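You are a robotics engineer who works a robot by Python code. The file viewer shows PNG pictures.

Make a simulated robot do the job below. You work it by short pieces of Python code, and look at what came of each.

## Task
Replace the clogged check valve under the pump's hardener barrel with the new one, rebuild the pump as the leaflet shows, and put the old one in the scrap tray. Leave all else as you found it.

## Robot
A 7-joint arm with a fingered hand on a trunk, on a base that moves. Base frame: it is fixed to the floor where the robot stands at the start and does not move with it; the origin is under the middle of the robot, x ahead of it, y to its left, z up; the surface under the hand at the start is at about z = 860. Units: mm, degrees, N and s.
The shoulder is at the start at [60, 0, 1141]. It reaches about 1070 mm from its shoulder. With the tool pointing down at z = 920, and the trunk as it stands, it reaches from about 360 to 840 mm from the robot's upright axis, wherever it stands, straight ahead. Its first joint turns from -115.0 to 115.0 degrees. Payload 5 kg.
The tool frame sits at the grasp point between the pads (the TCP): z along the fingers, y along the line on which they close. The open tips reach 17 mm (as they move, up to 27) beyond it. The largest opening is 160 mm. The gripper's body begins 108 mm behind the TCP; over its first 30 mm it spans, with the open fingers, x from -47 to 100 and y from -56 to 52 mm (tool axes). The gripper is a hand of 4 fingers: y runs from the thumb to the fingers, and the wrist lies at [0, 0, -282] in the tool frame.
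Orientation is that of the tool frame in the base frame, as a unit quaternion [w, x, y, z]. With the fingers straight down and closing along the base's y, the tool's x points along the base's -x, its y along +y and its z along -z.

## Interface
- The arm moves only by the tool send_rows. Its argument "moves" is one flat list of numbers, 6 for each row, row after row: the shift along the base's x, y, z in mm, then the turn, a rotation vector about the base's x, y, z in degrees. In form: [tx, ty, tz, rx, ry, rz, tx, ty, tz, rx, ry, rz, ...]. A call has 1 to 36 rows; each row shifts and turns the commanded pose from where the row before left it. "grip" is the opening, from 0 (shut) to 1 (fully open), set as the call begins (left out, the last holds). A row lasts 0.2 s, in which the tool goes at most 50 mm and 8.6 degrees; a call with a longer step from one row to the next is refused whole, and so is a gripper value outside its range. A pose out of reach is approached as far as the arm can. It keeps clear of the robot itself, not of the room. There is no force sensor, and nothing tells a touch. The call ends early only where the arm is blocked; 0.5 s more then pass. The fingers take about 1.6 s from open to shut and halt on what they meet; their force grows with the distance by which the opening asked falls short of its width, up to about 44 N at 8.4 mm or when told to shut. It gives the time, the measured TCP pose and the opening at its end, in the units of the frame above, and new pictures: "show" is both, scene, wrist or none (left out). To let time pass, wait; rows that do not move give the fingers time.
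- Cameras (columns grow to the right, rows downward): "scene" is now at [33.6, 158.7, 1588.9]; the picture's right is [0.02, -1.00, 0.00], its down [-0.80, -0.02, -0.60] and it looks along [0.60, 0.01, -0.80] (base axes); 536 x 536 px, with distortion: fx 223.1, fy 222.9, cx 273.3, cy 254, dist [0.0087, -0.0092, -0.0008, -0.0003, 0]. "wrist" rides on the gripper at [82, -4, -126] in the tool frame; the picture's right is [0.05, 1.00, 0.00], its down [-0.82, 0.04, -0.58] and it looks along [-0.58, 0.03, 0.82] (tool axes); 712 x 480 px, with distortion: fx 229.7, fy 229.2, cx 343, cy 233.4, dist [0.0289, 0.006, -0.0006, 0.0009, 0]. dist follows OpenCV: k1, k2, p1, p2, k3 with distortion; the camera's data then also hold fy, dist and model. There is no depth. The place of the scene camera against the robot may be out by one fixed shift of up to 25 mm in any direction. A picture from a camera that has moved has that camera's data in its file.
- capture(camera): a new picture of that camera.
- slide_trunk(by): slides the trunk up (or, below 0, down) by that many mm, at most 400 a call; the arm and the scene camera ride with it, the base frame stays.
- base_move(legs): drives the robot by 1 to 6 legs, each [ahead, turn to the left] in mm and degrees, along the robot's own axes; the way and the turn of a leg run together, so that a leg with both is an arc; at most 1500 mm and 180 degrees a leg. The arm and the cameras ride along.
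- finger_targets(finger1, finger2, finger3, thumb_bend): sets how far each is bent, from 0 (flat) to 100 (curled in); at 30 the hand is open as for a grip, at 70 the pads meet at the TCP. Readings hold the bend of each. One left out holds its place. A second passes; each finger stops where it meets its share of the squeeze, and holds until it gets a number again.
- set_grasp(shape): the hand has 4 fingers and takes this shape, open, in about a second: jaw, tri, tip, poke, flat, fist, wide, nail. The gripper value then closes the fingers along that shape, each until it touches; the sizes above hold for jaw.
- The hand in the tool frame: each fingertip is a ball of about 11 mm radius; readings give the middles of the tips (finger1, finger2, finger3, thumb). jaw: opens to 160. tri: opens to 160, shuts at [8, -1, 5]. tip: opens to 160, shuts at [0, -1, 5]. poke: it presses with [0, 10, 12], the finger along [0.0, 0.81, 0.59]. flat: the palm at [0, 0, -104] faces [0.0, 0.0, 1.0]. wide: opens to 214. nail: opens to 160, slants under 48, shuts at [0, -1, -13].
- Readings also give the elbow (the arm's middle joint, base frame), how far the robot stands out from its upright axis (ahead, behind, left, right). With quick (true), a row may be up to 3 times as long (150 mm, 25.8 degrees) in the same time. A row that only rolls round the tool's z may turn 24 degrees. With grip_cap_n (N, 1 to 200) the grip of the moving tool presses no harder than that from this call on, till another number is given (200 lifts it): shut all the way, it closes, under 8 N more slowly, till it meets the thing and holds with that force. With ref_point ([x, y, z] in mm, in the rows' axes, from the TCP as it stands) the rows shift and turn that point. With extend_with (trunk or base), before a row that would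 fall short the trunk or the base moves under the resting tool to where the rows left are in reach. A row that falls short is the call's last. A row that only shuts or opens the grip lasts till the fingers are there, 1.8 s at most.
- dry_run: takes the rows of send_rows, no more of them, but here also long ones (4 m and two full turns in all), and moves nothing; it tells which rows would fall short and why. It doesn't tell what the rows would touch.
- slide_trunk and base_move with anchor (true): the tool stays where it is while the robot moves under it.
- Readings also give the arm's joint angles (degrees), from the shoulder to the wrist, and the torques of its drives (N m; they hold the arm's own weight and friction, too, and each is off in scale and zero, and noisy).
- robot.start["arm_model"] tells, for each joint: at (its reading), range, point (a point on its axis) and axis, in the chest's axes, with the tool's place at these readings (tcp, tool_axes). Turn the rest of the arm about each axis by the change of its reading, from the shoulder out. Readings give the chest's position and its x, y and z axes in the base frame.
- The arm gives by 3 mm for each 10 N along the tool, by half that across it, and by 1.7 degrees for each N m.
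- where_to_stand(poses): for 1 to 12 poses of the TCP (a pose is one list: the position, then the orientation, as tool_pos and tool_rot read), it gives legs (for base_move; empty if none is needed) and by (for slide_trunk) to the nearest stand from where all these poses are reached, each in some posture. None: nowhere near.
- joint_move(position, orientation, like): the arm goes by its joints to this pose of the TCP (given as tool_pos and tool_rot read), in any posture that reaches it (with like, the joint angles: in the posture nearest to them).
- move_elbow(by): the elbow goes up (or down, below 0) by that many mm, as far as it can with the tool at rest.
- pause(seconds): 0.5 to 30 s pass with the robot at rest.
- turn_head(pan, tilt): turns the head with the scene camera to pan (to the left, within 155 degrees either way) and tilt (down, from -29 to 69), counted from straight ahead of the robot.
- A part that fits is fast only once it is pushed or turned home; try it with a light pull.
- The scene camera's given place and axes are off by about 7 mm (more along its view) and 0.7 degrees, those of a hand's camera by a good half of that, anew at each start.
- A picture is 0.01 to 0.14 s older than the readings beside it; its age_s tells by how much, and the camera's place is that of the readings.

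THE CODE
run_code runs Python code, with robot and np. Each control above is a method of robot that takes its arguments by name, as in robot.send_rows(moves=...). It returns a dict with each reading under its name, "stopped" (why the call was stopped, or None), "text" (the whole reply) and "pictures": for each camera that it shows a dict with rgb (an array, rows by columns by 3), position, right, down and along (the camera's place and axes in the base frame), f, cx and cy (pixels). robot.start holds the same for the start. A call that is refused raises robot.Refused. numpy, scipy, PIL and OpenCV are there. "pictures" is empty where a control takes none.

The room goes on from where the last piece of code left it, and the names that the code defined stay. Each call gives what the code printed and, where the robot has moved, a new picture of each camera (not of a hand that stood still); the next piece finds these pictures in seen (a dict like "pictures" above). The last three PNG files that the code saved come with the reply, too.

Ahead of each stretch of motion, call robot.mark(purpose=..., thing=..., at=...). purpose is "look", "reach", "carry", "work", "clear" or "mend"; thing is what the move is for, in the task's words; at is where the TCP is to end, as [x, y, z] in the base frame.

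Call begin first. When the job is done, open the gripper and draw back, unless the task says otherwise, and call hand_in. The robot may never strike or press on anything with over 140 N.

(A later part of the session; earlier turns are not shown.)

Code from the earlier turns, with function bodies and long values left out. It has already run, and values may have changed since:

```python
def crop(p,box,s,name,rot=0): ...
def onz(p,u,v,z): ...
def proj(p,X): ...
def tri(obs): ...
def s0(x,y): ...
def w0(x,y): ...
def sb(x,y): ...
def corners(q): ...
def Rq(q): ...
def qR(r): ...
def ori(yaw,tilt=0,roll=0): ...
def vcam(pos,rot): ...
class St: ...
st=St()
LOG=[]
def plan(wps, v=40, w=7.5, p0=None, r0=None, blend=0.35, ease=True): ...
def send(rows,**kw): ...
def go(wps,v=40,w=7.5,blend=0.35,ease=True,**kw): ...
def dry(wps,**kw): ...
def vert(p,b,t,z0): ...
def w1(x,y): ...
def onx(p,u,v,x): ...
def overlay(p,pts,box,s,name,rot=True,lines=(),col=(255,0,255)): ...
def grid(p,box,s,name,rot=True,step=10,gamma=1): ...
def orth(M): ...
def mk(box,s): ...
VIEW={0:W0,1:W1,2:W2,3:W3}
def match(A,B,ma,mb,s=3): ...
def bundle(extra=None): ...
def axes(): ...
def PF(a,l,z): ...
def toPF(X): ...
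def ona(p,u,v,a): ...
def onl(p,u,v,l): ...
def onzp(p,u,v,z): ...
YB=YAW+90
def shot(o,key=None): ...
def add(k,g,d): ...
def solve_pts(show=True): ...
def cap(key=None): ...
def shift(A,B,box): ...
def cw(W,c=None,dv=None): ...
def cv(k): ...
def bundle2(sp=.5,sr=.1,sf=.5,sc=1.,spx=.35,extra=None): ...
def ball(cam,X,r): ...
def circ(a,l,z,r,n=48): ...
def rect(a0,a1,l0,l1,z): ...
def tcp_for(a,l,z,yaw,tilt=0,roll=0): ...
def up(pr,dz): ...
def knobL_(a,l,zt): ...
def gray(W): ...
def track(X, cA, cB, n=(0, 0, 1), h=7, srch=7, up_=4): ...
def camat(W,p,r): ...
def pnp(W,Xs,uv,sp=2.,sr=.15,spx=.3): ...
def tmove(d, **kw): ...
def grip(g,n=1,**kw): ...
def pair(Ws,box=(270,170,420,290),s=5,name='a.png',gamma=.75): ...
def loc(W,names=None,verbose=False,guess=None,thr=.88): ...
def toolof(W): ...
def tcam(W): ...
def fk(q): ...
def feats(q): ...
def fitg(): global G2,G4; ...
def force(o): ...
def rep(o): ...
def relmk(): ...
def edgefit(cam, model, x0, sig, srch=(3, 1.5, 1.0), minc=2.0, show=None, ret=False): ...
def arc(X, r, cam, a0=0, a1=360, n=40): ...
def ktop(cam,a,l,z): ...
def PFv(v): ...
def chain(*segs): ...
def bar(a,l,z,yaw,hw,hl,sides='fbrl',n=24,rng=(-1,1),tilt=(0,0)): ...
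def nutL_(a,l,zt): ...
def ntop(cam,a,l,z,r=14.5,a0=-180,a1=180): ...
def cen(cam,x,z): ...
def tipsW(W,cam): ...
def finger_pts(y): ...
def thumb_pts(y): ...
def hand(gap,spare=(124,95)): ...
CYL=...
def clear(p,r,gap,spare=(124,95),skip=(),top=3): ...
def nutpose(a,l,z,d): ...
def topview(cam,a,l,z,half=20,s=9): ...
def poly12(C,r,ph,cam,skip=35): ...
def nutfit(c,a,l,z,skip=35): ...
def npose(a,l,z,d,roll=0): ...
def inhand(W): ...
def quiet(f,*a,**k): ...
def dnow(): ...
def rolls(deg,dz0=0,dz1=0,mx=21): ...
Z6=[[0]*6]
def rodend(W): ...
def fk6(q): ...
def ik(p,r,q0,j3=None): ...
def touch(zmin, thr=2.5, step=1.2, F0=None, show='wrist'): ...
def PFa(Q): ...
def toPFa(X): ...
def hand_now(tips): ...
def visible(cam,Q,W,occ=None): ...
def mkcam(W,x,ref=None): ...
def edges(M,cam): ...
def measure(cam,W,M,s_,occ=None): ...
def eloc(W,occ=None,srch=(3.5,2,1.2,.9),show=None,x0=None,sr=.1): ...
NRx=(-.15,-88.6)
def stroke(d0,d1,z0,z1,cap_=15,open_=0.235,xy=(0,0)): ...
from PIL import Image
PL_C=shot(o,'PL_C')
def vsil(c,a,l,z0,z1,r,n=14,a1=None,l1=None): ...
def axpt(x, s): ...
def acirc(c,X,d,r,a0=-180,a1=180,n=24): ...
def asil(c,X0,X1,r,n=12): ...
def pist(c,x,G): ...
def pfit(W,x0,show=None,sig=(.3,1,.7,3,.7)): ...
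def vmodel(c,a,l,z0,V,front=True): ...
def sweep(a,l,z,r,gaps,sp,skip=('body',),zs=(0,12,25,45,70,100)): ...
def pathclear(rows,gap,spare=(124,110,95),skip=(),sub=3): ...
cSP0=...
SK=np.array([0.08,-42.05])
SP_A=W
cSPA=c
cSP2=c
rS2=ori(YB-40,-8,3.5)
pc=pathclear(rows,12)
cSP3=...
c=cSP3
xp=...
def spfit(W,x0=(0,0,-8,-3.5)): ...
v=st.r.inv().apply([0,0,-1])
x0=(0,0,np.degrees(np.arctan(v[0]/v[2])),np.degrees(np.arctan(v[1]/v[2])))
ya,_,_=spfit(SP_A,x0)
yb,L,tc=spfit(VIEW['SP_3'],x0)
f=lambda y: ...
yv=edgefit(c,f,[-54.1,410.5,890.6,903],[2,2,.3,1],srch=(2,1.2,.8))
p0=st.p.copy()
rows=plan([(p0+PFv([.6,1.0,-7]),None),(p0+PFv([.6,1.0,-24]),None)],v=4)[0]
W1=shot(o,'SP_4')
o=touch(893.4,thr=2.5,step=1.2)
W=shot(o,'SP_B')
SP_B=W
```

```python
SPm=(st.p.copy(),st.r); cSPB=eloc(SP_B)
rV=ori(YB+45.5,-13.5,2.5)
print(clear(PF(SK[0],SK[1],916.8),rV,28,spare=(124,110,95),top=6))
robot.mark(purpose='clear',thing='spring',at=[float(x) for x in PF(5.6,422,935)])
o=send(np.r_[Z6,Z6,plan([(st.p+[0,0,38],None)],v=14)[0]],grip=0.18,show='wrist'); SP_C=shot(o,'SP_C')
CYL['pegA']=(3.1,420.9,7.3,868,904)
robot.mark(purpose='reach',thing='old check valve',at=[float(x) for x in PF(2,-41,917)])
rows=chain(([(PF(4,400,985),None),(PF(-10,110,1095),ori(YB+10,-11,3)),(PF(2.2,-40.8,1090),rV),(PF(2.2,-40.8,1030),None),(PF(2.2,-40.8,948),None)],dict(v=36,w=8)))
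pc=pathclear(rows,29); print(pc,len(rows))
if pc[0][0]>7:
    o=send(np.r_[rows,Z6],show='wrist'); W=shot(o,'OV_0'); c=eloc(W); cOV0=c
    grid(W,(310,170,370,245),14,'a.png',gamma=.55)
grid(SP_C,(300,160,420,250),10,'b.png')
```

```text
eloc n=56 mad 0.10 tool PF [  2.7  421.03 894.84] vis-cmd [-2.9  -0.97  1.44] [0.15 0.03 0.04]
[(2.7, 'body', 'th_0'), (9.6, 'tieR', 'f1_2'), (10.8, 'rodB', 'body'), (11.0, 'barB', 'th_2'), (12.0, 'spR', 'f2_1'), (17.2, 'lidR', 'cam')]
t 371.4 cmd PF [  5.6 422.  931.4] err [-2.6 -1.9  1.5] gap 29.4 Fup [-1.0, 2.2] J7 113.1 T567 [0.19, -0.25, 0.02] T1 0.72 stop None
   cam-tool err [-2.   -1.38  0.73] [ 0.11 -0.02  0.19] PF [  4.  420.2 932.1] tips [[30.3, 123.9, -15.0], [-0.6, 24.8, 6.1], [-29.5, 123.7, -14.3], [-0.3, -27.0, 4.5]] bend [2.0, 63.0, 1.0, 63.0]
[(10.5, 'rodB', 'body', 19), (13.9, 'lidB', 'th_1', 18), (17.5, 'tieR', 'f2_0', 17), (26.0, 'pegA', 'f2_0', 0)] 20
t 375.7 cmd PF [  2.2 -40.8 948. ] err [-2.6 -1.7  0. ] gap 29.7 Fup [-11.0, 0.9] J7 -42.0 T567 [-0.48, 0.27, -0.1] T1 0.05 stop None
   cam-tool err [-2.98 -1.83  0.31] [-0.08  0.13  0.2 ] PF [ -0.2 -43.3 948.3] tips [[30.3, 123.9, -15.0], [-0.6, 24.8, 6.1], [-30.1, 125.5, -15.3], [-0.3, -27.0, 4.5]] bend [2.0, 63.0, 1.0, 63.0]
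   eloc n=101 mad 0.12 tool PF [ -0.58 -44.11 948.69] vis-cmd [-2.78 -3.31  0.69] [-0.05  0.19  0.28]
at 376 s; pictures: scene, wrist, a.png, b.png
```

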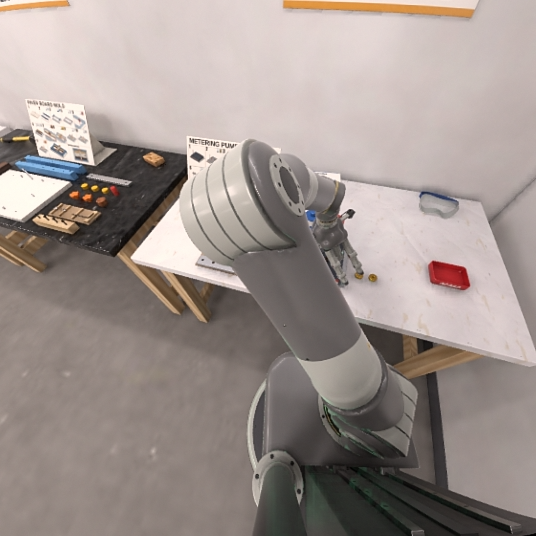

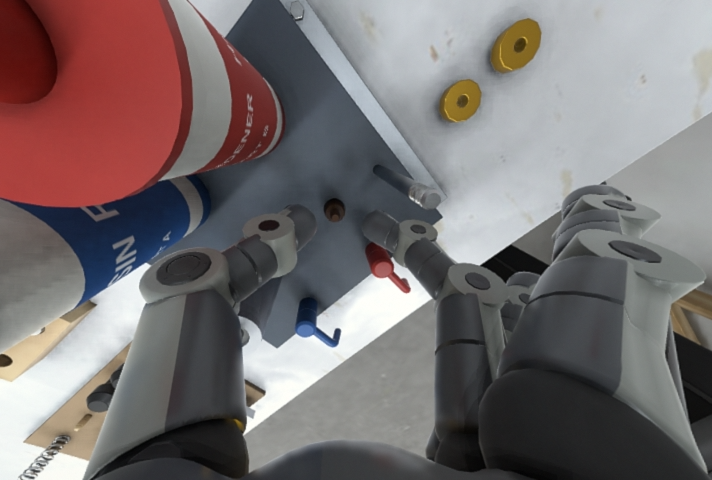

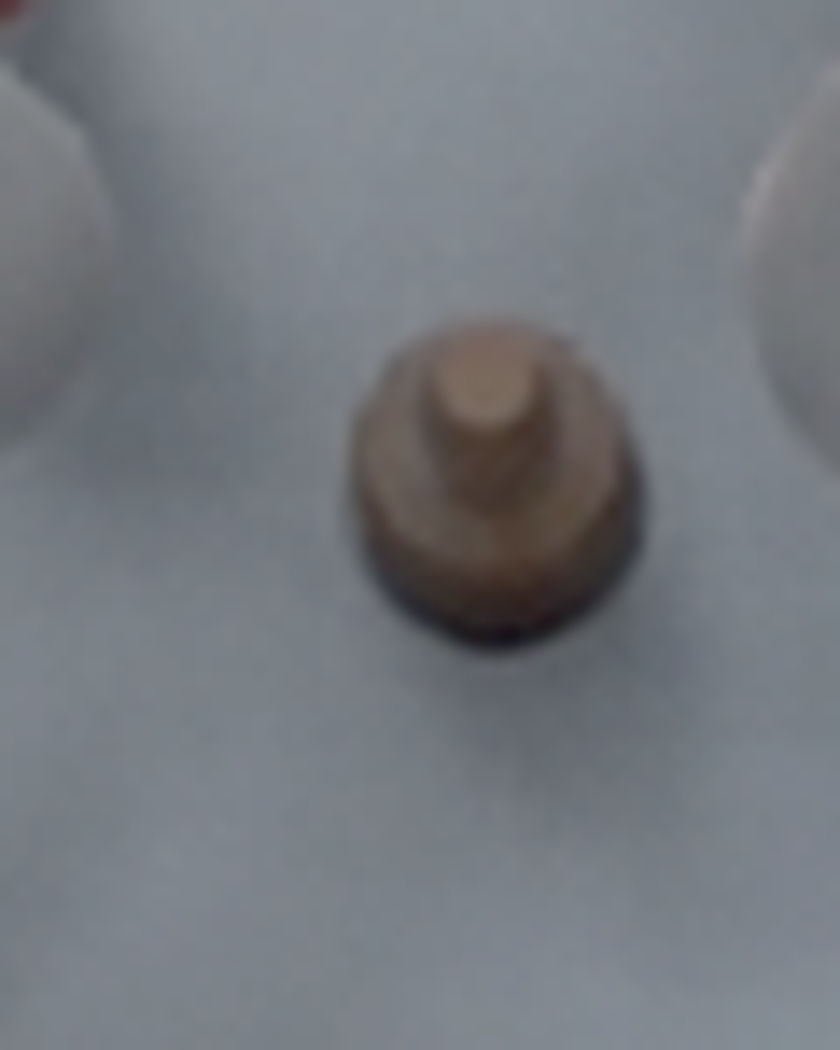

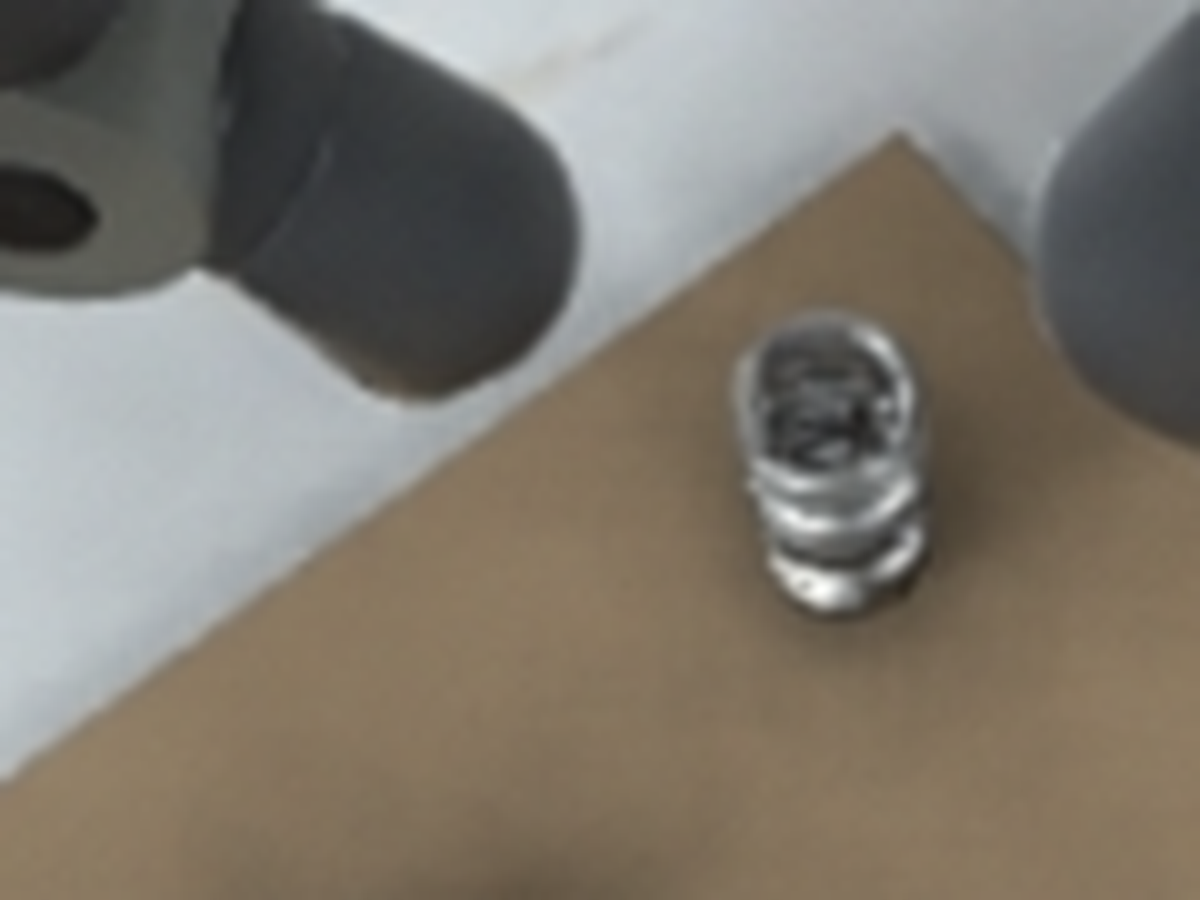

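```python
print(st.last['joint angles'],st.last['joint torques'],st.last['elbow'],st.last['chest position'],st.last['robot x, y, heading'])
c=cOV0
xs=edgefit(c,lambda x:[arc(PF(x[0],x[1],902),x[2],c,-75,75,30)],[0.1,-42.1,8.7],[2,2,.1],srch=(2.5,1.2,.8))
f=lambda y:[arc(PF(xs[0],xs[1],y[0]),y[1],c,-160,160,40),arc(PF(xs[0],xs[1],y[2]),y[3],c,-170,170,20),arc(PF(xs[0],xs[1],902),8.7,c,-80,80,20)]
y=edgefit(c,f,[915,7.6,927,2.5],[4,.4,4,.3],srch=(1.5,1,.8))
Wg=dict(c,rgb=(255*(c['rgb']/255.)**.55).astype(np.uint8))
overlay(Wg,[],(318,192,352,228),28,'a.png',lines=f(y))
```

```text
[-61.9, 36.6, -67.7, 122.1, -135.2, -48.2, -42.0] [0.05, -19.44, -5.98, -6.98, -0.48, 0.27, -0.1] [206.1, 194.2, 1444.3] [-0.5, 0.5, 1141.9] [-3.5, -0.5, -0.2]
   edgefit [  0.04 -42.16   8.73] n 30 / 30 mad 0.09
   edgefit [915.48   7.23 925.89   2.33] n 67 / 80 mad 0.10
at 376 s; pictures: a.png
```

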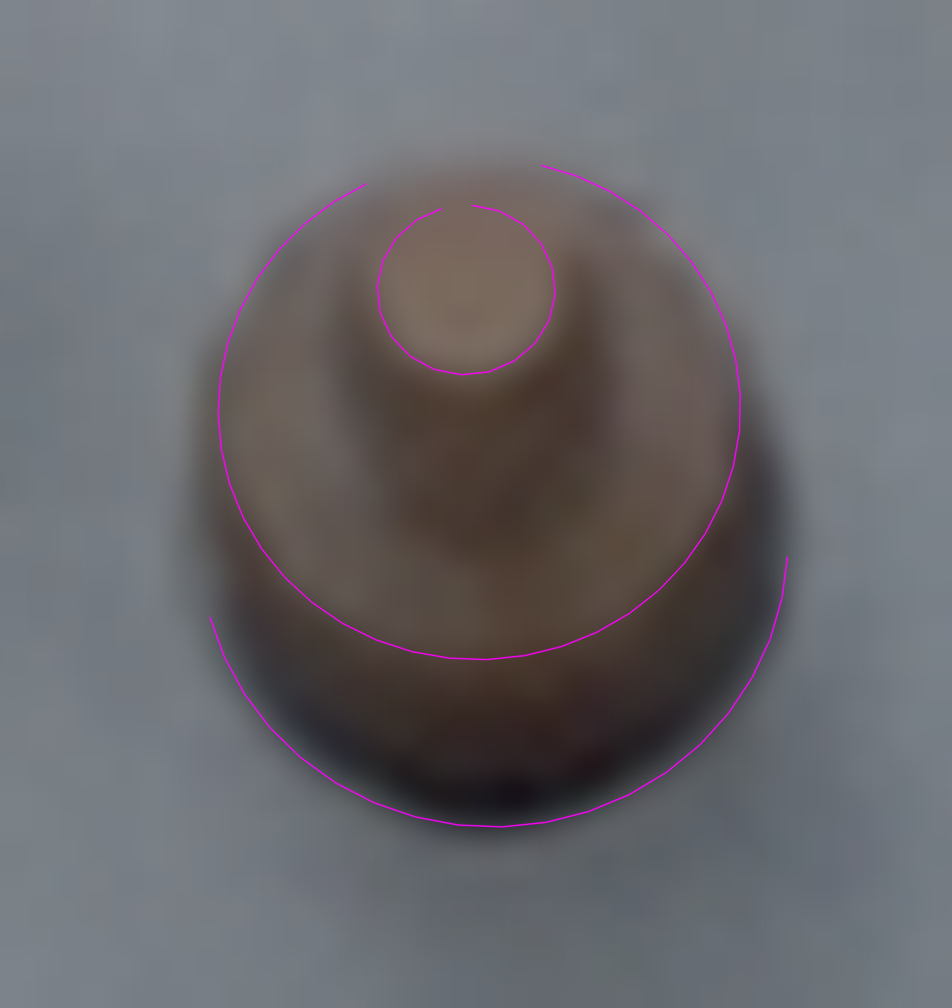

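```python
rows=plan([(PF(2.8,-38.8,938),None),(PF(2.8,-38.8,919.3),None)],v=6)[0]
o=send(np.r_[rows,Z6],show='wrist'); W=shot(o,'OV_1'); c=eloc(W,show='b.png'); cOV1=c
xs=edgefit(c,lambda x:[arc(PF(x[0],x[1],902),x[2],c,-75,75,30)],[0.1,-42.1,8.7],[2,2,.1],srch=(2.5,1.2,.8))
d=c['tr'].inv().apply(PF(xs[0],xs[1],toPF(c['tp'])[2])-c['tp']); print('valve axis in tool',d.round(2))
Wg=dict(c,rgb=(255*(c['rgb']/255.)**.55).astype(np.uint8))
overlay(Wg,[],(290,190,390,250),14,'a.png',lines=[circ(xs[0],xs[1],915,7.5),circ(xs[0],xs[1],902,8.7)]+tipsW(W,c))
```

```text
t 377.1 cmd PF [  2.8 -38.8 919.3] err [-2.2  0.2  1.5] gap 29.7 Fup [-1.1, 3.8] J7 -44.6 T567 [-0.31, -0.03, -0.15] T1 0.48 stop None
   cam-tool err [-2.45  0.67  2.48] [ 0.18 -0.06  0.11] PF [  0.3 -38.8 921.8] tips [[30.3, 123.9, -15.0], [-0.6, 24.8, 6.1], [-30.1, 125.5, -15.3], [-0.3, -27.0, 4.5]] bend [2.0, 63.0, 1.0, 63.0]
   eloc n=78 mad 0.15 tool PF [  0.92 -40.86 920.26] vis-cmd [-1.88 -2.06  0.96] [ 0.06 -0.09  0.24]
   edgefit [ -0.46 -42.14   8.98] n 30 / 30 mad 0.09
valve axis in tool [-0.09  1.88  0.06]
at 377 s; pictures: scene, wrist, b.png, a.png
```

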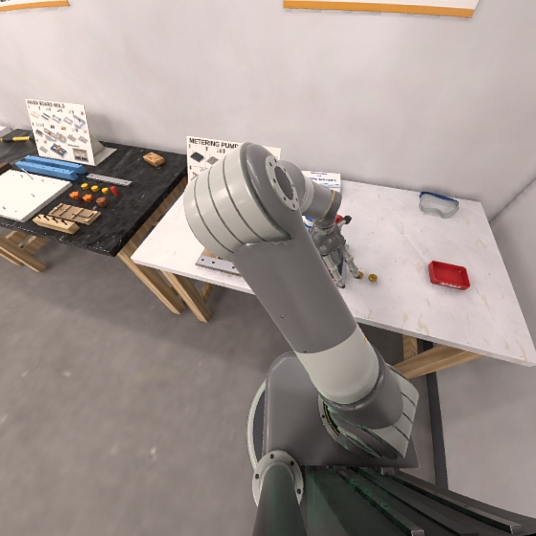

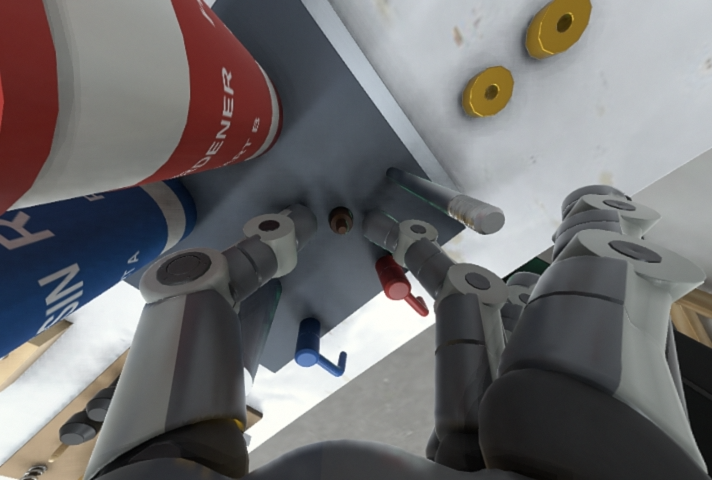

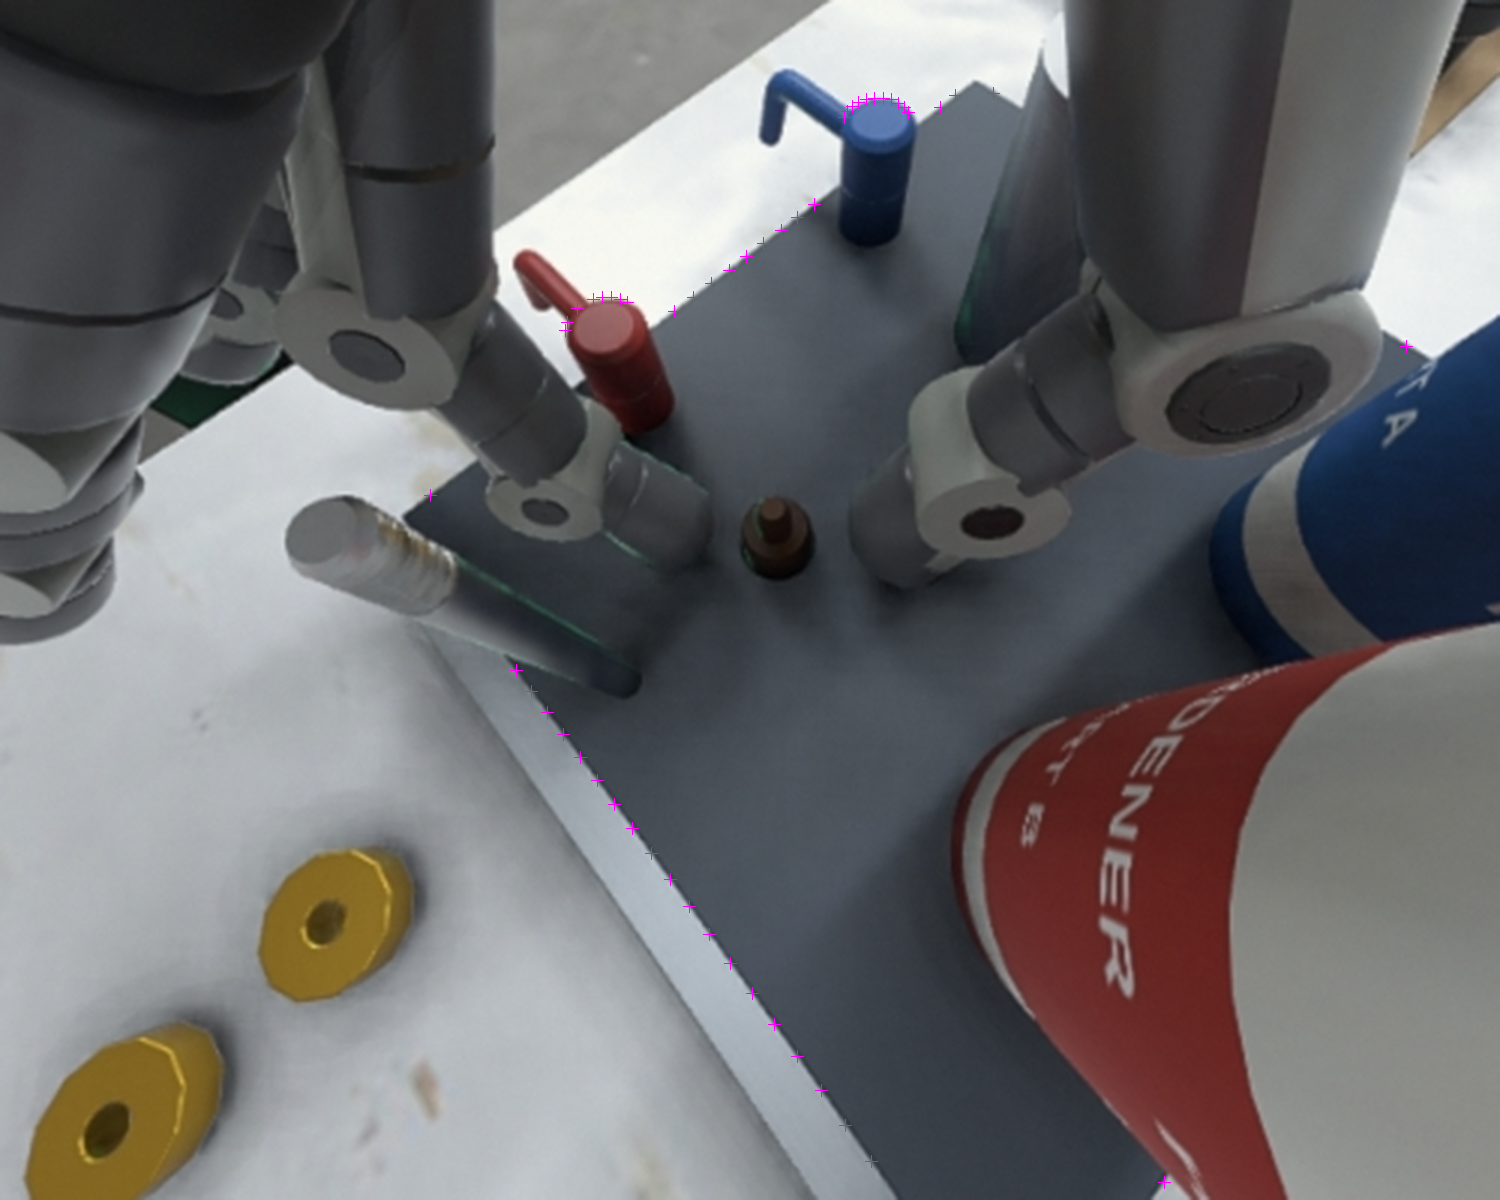

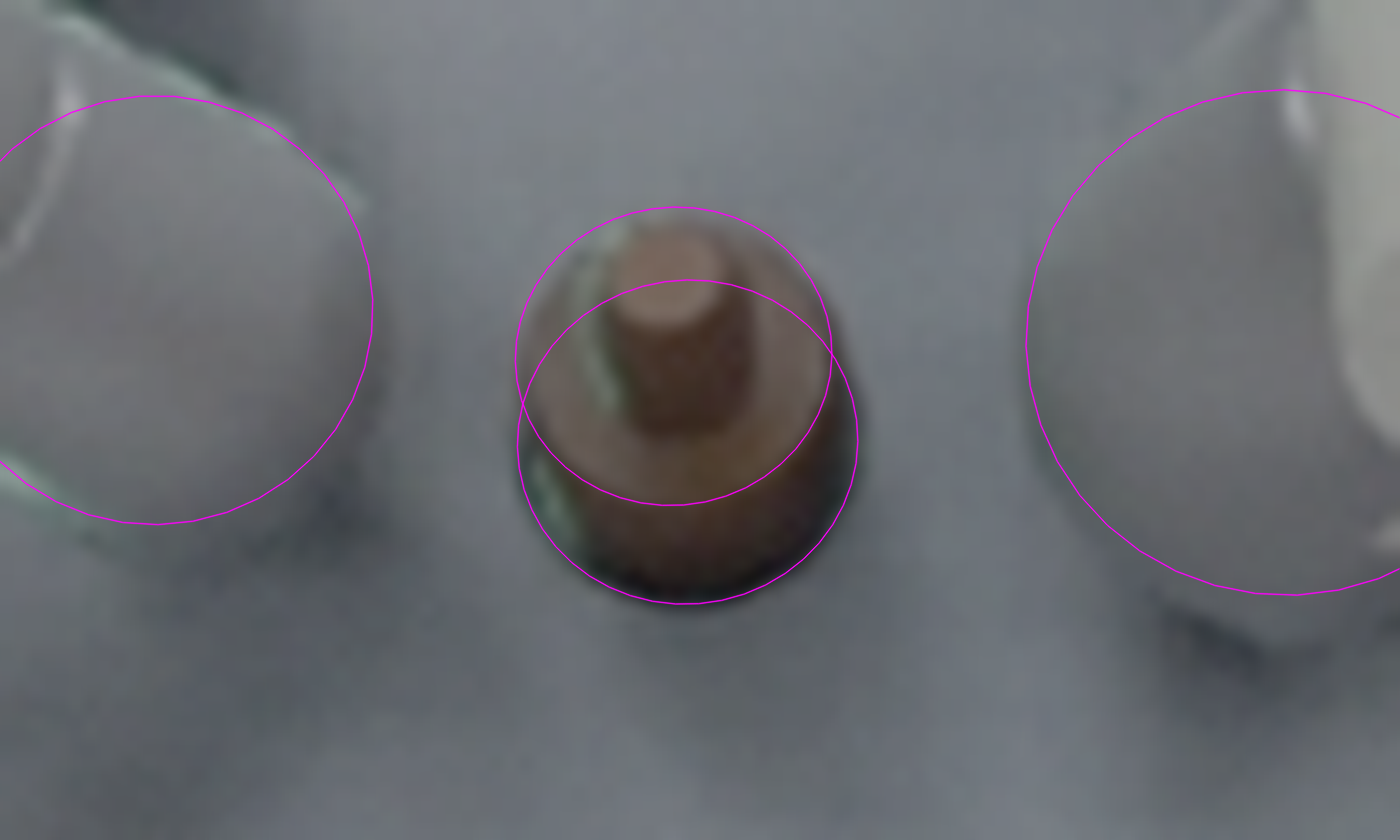

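```python
print(st.last['joint angles'],st.last['joint torques'],st.last['elbow'],st.last['chest position'])
S=robot.capture(camera='scene')['pictures']['scene']; crop(S,(295,195,385,300),11,'a.png')
c=cOV1
xt=edgefit(c,lambda x:[arc(PF(x[0],x[1],1005.2),x[2],c,90,270,30)],[NRx[0],NRx[1],3.3],[2,2,.3],srch=(3.5,1.5,.8))
xt0=edgefit(cOV0,lambda x:[arc(PF(x[0],x[1],1005.2),x[2],cOV0,90,270,30)],[NRx[0],NRx[1],3.3],[2,2,.3],srch=(3.5,1.5,.8))
for cc in (cSP0,cSP2,cOV0,cOV1):
    ntop(cc,-10.5,-174.5,878.8,14.8); ntop(cc,-8.5,-223,878.8,14.8)
print(clear(c['tp'],c['tr'],29,top=6))
for o_ in LOG[-12:]: print(o_['time'],o_['joint angles'],o_['joint torques'])
```

```text
[-59.0, 38.8, -63.6, 122.5, -132.9, -44.6, -44.6] [0.48, -18.83, -5.13, -5.76, -0.31, -0.03, -0.15] [221.2, 200.9, 1431.9] [-0.7, 0.5, 1142.0]
   edgefit [  0.77 -89.71   3.91] n 9 / 30 mad 0.19
   edgefit [  0.69 -88.25   2.92] n 30 / 30 mad 0.09
   edgefit [ -10.02 -174.01   14.7 ] n 43 / 48 mad 0.18
   edgefit [  -7.42 -223.07   14.66] n 45 / 48 mad 0.19
   edgefit [ -10.14 -174.21   14.64] n 43 / 48 mad 0.15
   edgefit [  -7.57 -223.12   14.71] n 45 / 48 mad 0.13
   edgefit [ -10.14 -174.01   14.65] n 44 / 48 mad 0.19
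   edgefit [  -7.57 -223.05   14.64] n 44 / 48 mad 0.20
   edgefit [ -10.14 -173.9    14.59] n 44 / 48 mad 0.15
   edgefit [  -7.69 -223.03   14.61] n 35 / 48 mad 0.18
[(6.2, 'body', 'th_0'), (9.6, 'tieR', 'f1_2'), (10.0, 'rodB', 'body'), (11.4, 'barB', 'th_2'), (12.6, 'spR', 'f2_1'), (18.3, 'resB', 'th_1')]
356.1 [-46.4, 28.8, -50.6, 119.0, -147.3, -49.3, -32.7] [0.55, -21.43, -3.89, -7.13, -0.56, 0.01, 0.05]
358.2 [-47.4, 29.5, -52.2, 119.0, -145.7, -49.8, -34.0] [0.3, -20.61, -4.12, -7.4, -0.39, -0.03, 0.01]
358.7 [-47.4, 29.5, -52.2, 119.0, -145.7, -49.8, -34.0] [0.46, -20.61, -3.9, -7.52, -0.43, -0.03, -0.02]
360.9 [-56.4, 23.9, -62.7, 115.5, -147.7, -61.3, -27.6] [0.84, -16.38, -3.6, -8.78, -0.44, -0.02, 0.05]
365.2 [-48.7, 71.8, -45.5, 37.8, -100.3, -108.5, 111.8] [0.15, -42.83, -4.25, -7.57, 0.01, -0.11, -0.04]
367.1 [-48.6, 73.8, -45.8, 37.6, -100.3, -106.3, 110.5] [0.04, -42.96, -4.4, -7.52, 0.09, -0.07, -0.08]
367.7 [-48.9, 73.7, -45.8, 38.0, -100.3, -106.0, 110.2] [0.34, -43.24, -4.57, -7.33, -0.03, -0.07, -0.04]
368.2 [-48.9, 73.8, -45.9, 38.2, -100.4, -105.8, 110.0] [0.13, -42.67, -4.43, -7.17, 0.13, -0.17, -0.03]
368.9 [-48.8, 73.9, -45.9, 38.0, -100.4, -105.8, 110.1] [0.55, -41.01, -3.93, -7.08, 0.14, -0.03, -0.01]
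371.4 [-48.1, 71.4, -45.2, 36.4, -100.0, -110.1, 113.1] [0.72, -42.44, -3.9, -7.66, 0.19, -0.25, 0.02]
375.7 [-61.9, 36.6, -67.7, 122.1, -135.2, -48.2, -42.0] [0.05, -19.44, -5.98, -6.98, -0.48, 0.27, -0.1]
377.1 [-59.0, 38.8, -63.6, 122.5, -132.9, -44.6, -44.6] [0.48, -18.83, -5.13, -5.76, -0.31, -0.03, -0.15]
at 377 s; pictures: a.png
```

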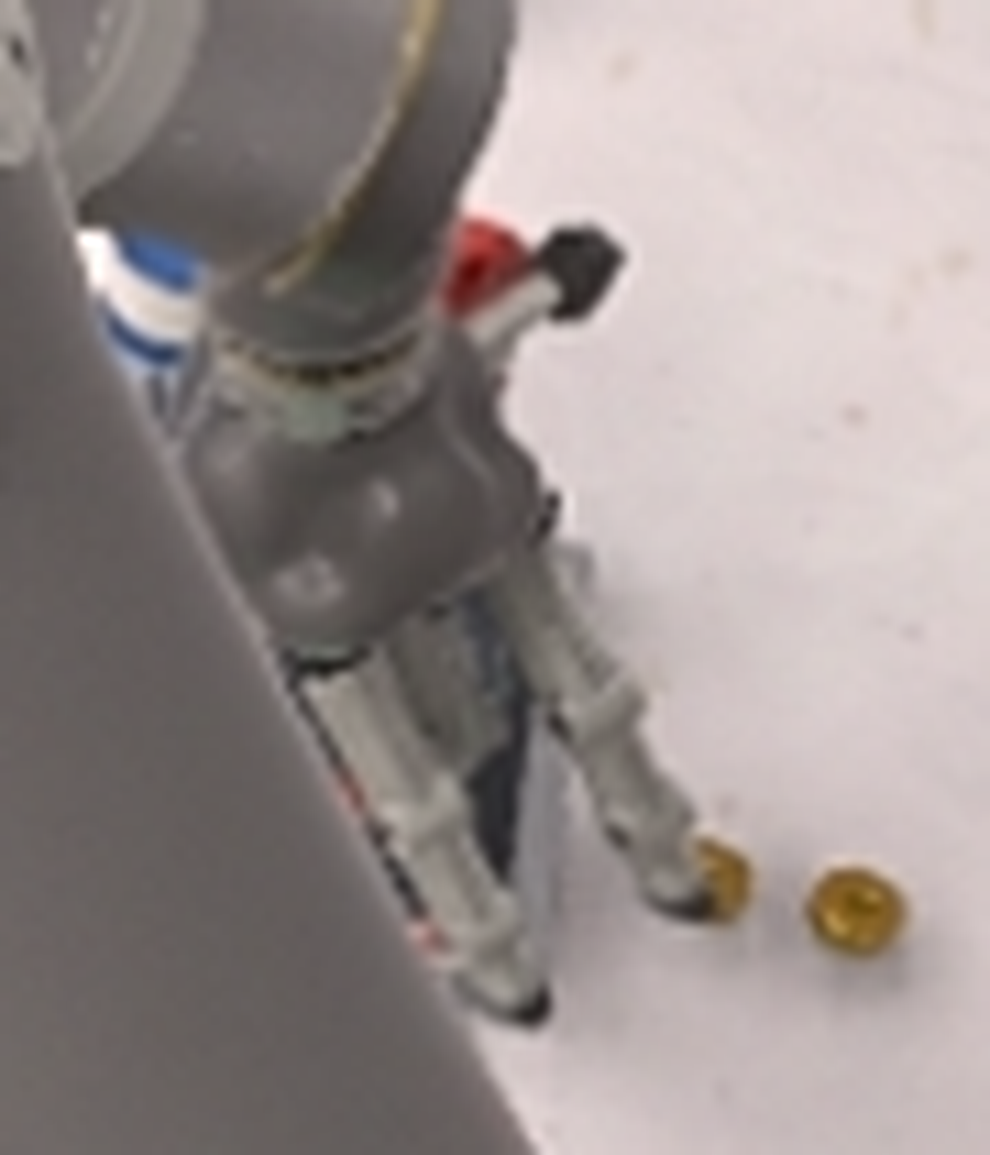

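```python
v=st.r.apply([0,2.0,0]); v[2]=-3.1
o=send([list(v)+[0,0,0]]+Z6,show='wrist'); W=shot(o,'OV_2'); c=eloc(W)
xs=edgefit(c,lambda x:[arc(PF(x[0],x[1],902),x[2],c,-75,75,30)],[0.1,-42.1,8.8],[2,2,.1],srch=(2.5,1.2,.8))
d=c['tr'].inv().apply(PF(xs[0],xs[1],toPF(c['tp'])[2])-c['tp']); print('valve axis in tool',d.round(2))
if np.hypot(d[0],d[1]+.2)<1.3 and 916<toPF(c['tp'])[2]<918.2:
    rows=np.array(Z6*3,float); v=st.r.apply([d[0],d[1]+.2,0]); v[2]=min(0,917-toPF(c['tp'])[2]); rows[0,:3]=v
    o=send(rows,grip=0,grip_cap_n=22); o=send(Z6*2,show='wrist'); W=shot(o,'OV_A'); OV_A=W; OV=(st.p.copy(),st.r); c=eloc(W); cOVA=c
pair([VIEW['OV_2'],W],box=(310,190,370,250),s=12,gamma=.55)
```

```text
t 377.8 cmd PF [  1.4 -40.2 916.2] err [-1.6  0.8  4.4] gap 30.0 Fup [3.3, 14.1] J7 -45.2 T567 [-0.51, -0.5, -0.24] T1 0.28 stop None
   cam-tool err [-1.82  0.46  3.74] [ 0.37 -0.51  0.28] PF [ -0.5 -40.2 919.9] tips [[30.3, 123.9, -15.0], [-0.6, 24.8, 6.1], [-30.1, 125.5, -15.3], [-0.3, -27.0, 4.5]] bend [2.0, 63.0, 1.0, 63.0]
   eloc n=78 mad 0.13 tool PF [  0.04 -41.48 919.53] vis-cmd [-1.35 -1.27  3.33] [ 0.4 -0.6  0.2]
   edgefit [ -0.38 -42.19   8.88] n 30 / 30 mad 0.09
valve axis in tool [0.19 0.8  0.07]
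at 378 s; pictures: scene, wrist, a.png
```

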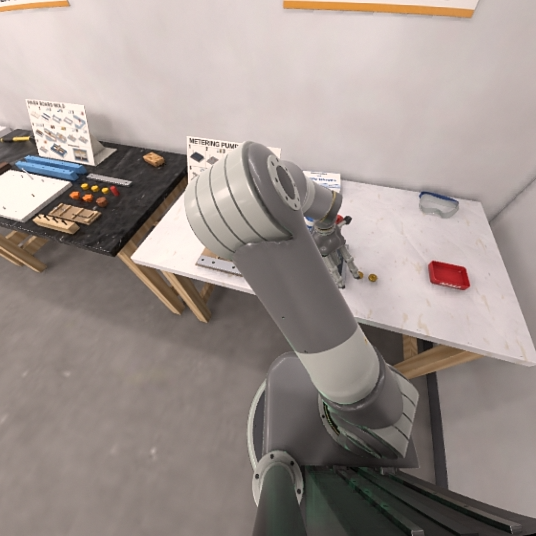

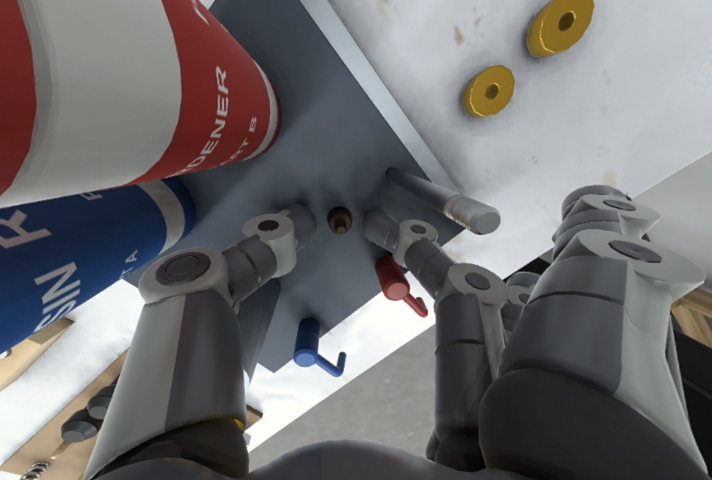

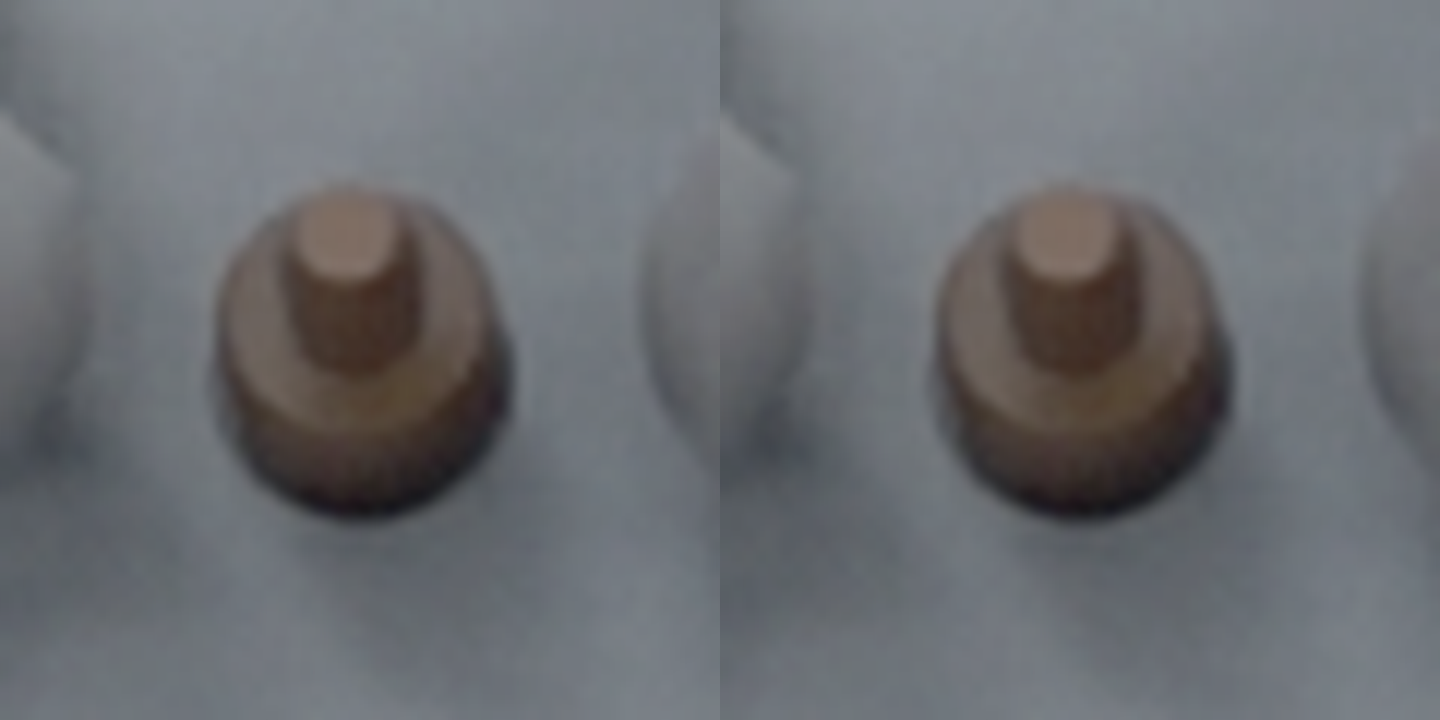

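```python
cPLC=eloc(PL_C); cSPC=eloc(SP_C)
Wb=VIEW['PL_B']
# side view camera: refine by the mat's far edge, sticks and yoke is weak, so keep reading-based pose
cb=camat(Wb,Wb['cmd'][0]+PFv([-1,.6,.3]),toolof(Wb)[1])
def vprof(c,a,l,z0,V):
    P=lambda h:PF(a,l,z0+h); d=np.array([0,0,1.])
    return [acirc(c,P(V[0]),d,7.4,-120,120,24),acirc(c,P(V[0]),d,3.9,-70,70,10),acirc(c,P(V[1]),d,3.9,-90,90,12),acirc(c,P(V[2]),d,2.4,-180,180,16),acirc(c,P(2),d,7.9,-80,80,12)]
ims=[]
for cc in (cb,cPLC,cSP3,cSPB):
    q=proj(cc,PF(-54.5,410.2,886))[0]; box=(int(q[0])-20,int(q[1])-27,int(q[0])+20,int(q[1])+27)
    overlay(cc,[],box,9.4,'t.png',lines=vprof(cc,-54.6,410.3,868.1,[24,34,37])); a=np.array(Image.open('t.png'))
    grid(cc,box,9.4,'t.png',gamma=.8); ims.append(np.concatenate([a,np.array(Image.open('t.png'))],0))
Image.fromarray(np.concatenate(ims,1)).save('a.png')
import os; os.remove('t.png')
```

```text
eloc n=22 mad 0.17 tool PF [-118.43  331.79  913.87] vis-cmd [-1.43  1.49 -1.13] [-0.01  0.26 -0.02]
   eloc n=71 mad 0.13 tool PF [  3.28 420.91 932.8 ] vis-cmd [-2.32 -1.09  1.4 ] [0.09 0.06 0.07]
at 378 s; pictures: a.png
```

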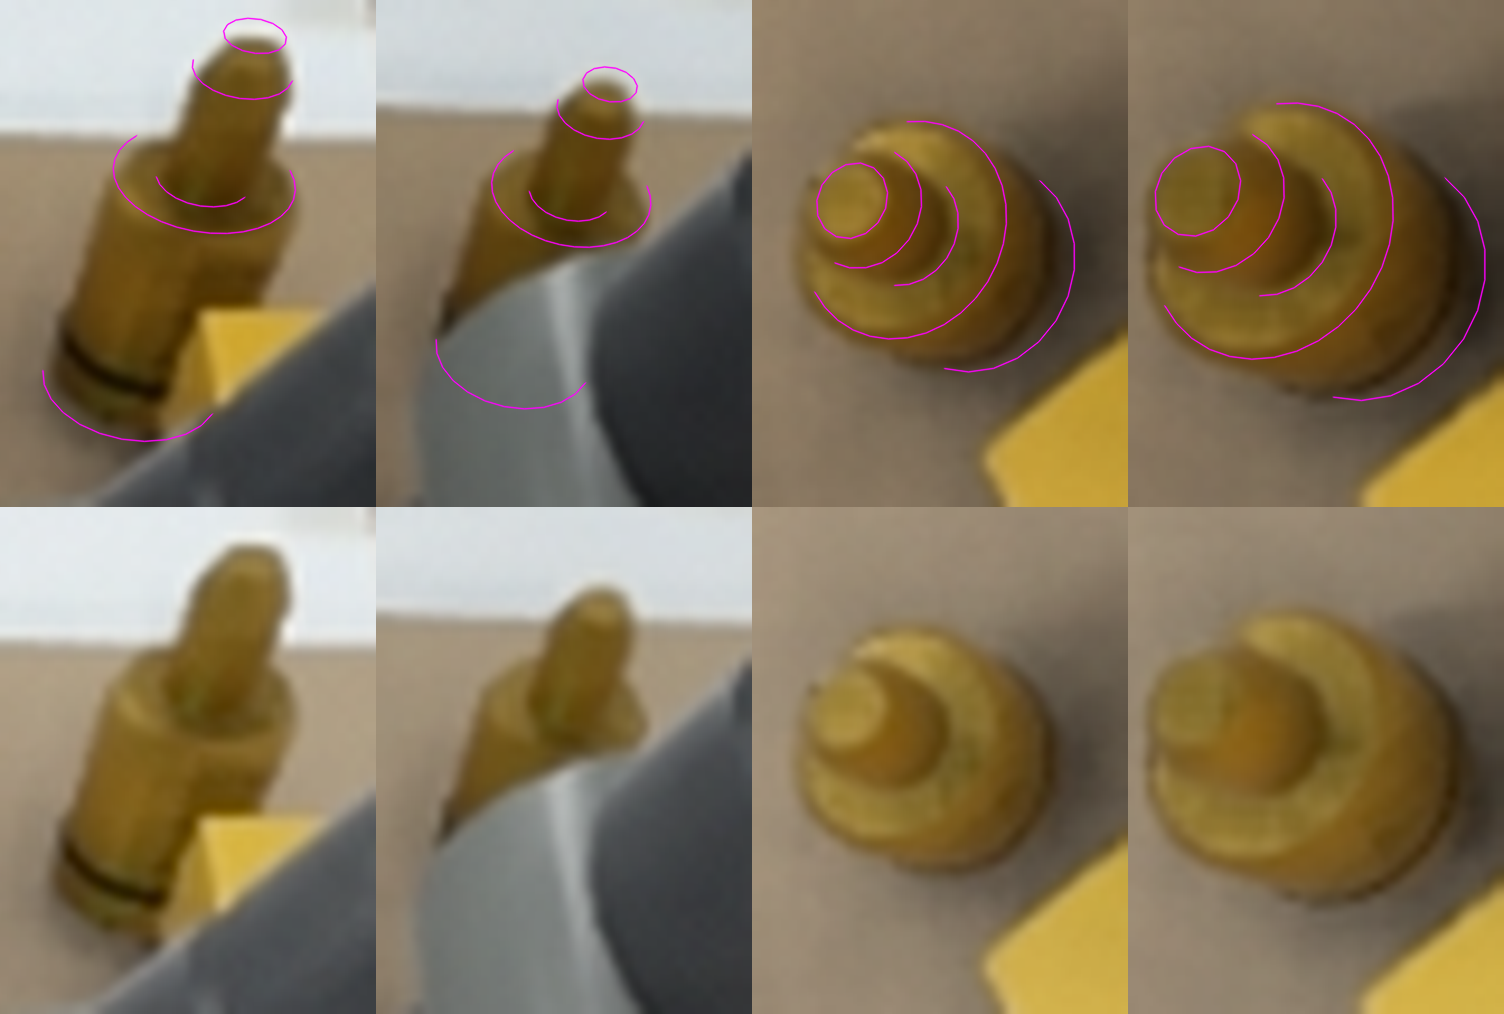

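```python
robot.mark(purpose='mend',thing='old check valve',at=[float(x) for x in PF(1.8,-40,922)])
rV=ori(YB+45.5,-13.5,3.3)
o=send(np.r_[plan([(PF(1.8,-39.9,922.0),rV)],v=4)[0],Z6],show='wrist'); W=shot(o,'OV_3'); c=eloc(W)
xs=edgefit(c,lambda x:[arc(PF(x[0],x[1],902),x[2],c,-75,75,30)],[0.1,-42.1,8.8],[2,2,.1],srch=(2.5,1.2,.8))
d=c['tr'].inv().apply(PF(xs[0],xs[1],toPF(c['tp'])[2])-c['tp']); print('valve axis in tool',d.round(2))
xt=edgefit(c,lambda x:[arc(PF(x[0],x[1],926.5),x[2],c,-180,180,30)],[xs[0],xs[1],2.3],[2,2,.1],srch=(1.5,1.0,.8))
Wg=dict(c,rgb=(255*(c['rgb']/255.)**.55).astype(np.uint8))
overlay(Wg,[],(290,190,390,250),14,'a.png',lines=[circ(xs[0],xs[1],915,7.5),circ(xs[0],xs[1],902,8.7),circ(xt[0],xt[1],926.5,2.3)]+tipsW(W,c))
```

```text
t 378.9 cmd PF [  1.8 -39.9 922. ] err [-2.6 -0.7  0.7] gap 29.3 Fup [-5.6, 0.3] J7 -42.9 T567 [-0.53, 0.04, -0.08] T1 0.53 stop None
   cam-tool err [-2.96 -1.04  0.05] [-0.18  0.06 -0.27] PF [ -0.8 -41.7 922. ] tips [[30.3, 123.9, -15.0], [-0.6, 24.8, 6.1], [-30.1, 125.5, -15.3], [-0.5, -28.0, 4.0]] bend [2.0, 63.0, 1.0, 63.0]
   eloc n=67 mad 0.16 tool PF [  0.34 -41.69 922.74] vis-cmd [-1.46 -1.79  0.74] [-0.17  0.23 -0.05]
   edgefit [  0.47 -41.78   9.08] n 30 / 30 mad 0.10
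valve axis in tool [ 0.15 -0.03  0.04]
   edgefit [  1.02 -41.85   2.41] n 25 / 30 mad 0.09
at 379 s; pictures: scene, wrist, a.png
```

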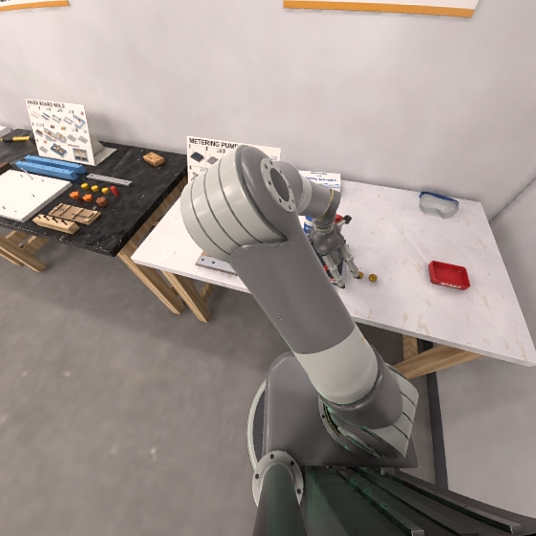

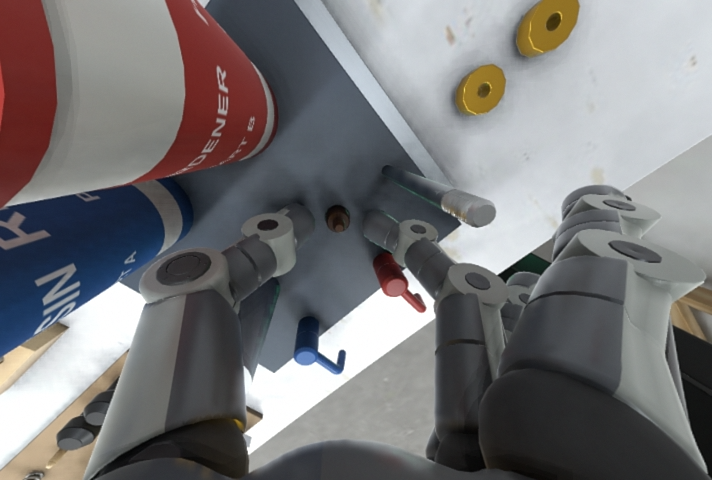

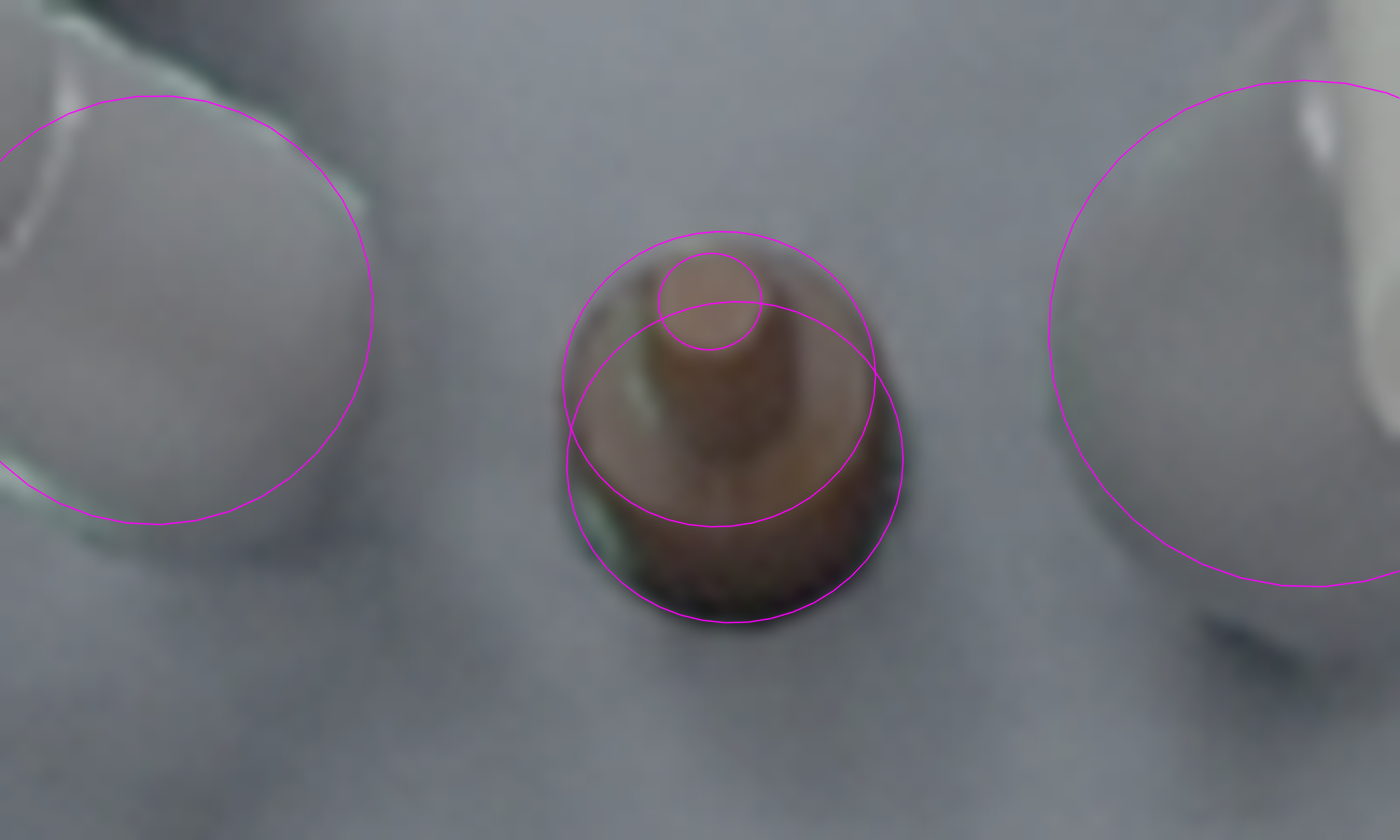

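```python
robot.mark(purpose='reach',thing='old check valve',at=[float(x) for x in st.p])
rows=np.array(Z6*3,float); v=st.r.apply([0.25,0,0]); v[2]=-0.3; rows[0,:3]=v
o=send(rows,grip=0,grip_cap_n=20); o=send(Z6*2,show='wrist'); W=shot(o,'OV_A'); OV_A=W; OV=(st.p.copy(),st.r); c=eloc(W); cOVA=c
pair([VIEW['OV_3'],W],box=(305,195,375,245),s=11,gamma=.55)
```

```text
t 380.8 cmd PF [  2.  -40.1 921.7] err [-2.1 -0.7  1.3] gap 9.7 Fup [-4.3, 3.7] J7 -43.0 T567 [-0.4, 0.0, -0.04] T1 0.26 stop None
t 381.3 cmd PF [  2.  -40.1 921.7] err [-2.1 -0.7  1.3] gap 9.7 Fup [-5.6, 3.8] J7 -43.0 T567 [-0.41, -0.08, -0.01] T1 0.12 stop None
   cam-tool err [-3.19 -1.23  1.08] [-0.11 -0.13 -0.14] PF [ -0.8 -42.1 922.8] tips [[29.9, 116.8, -7.7], [-1.1, 11.5, 5.3], [-29.8, 115.3, -6.9], [-0.6, -15.8, 2.6]] bend [10.0, 70.0, 10.0, 68.0]
   eloc n=78 mad 0.10 tool PF [ -0.34 -42.76 922.22] vis-cmd [-2.32 -2.69  0.52] [-0.13 -0.14 -0.15]
at 381 s; pictures: scene, wrist, a.png
```

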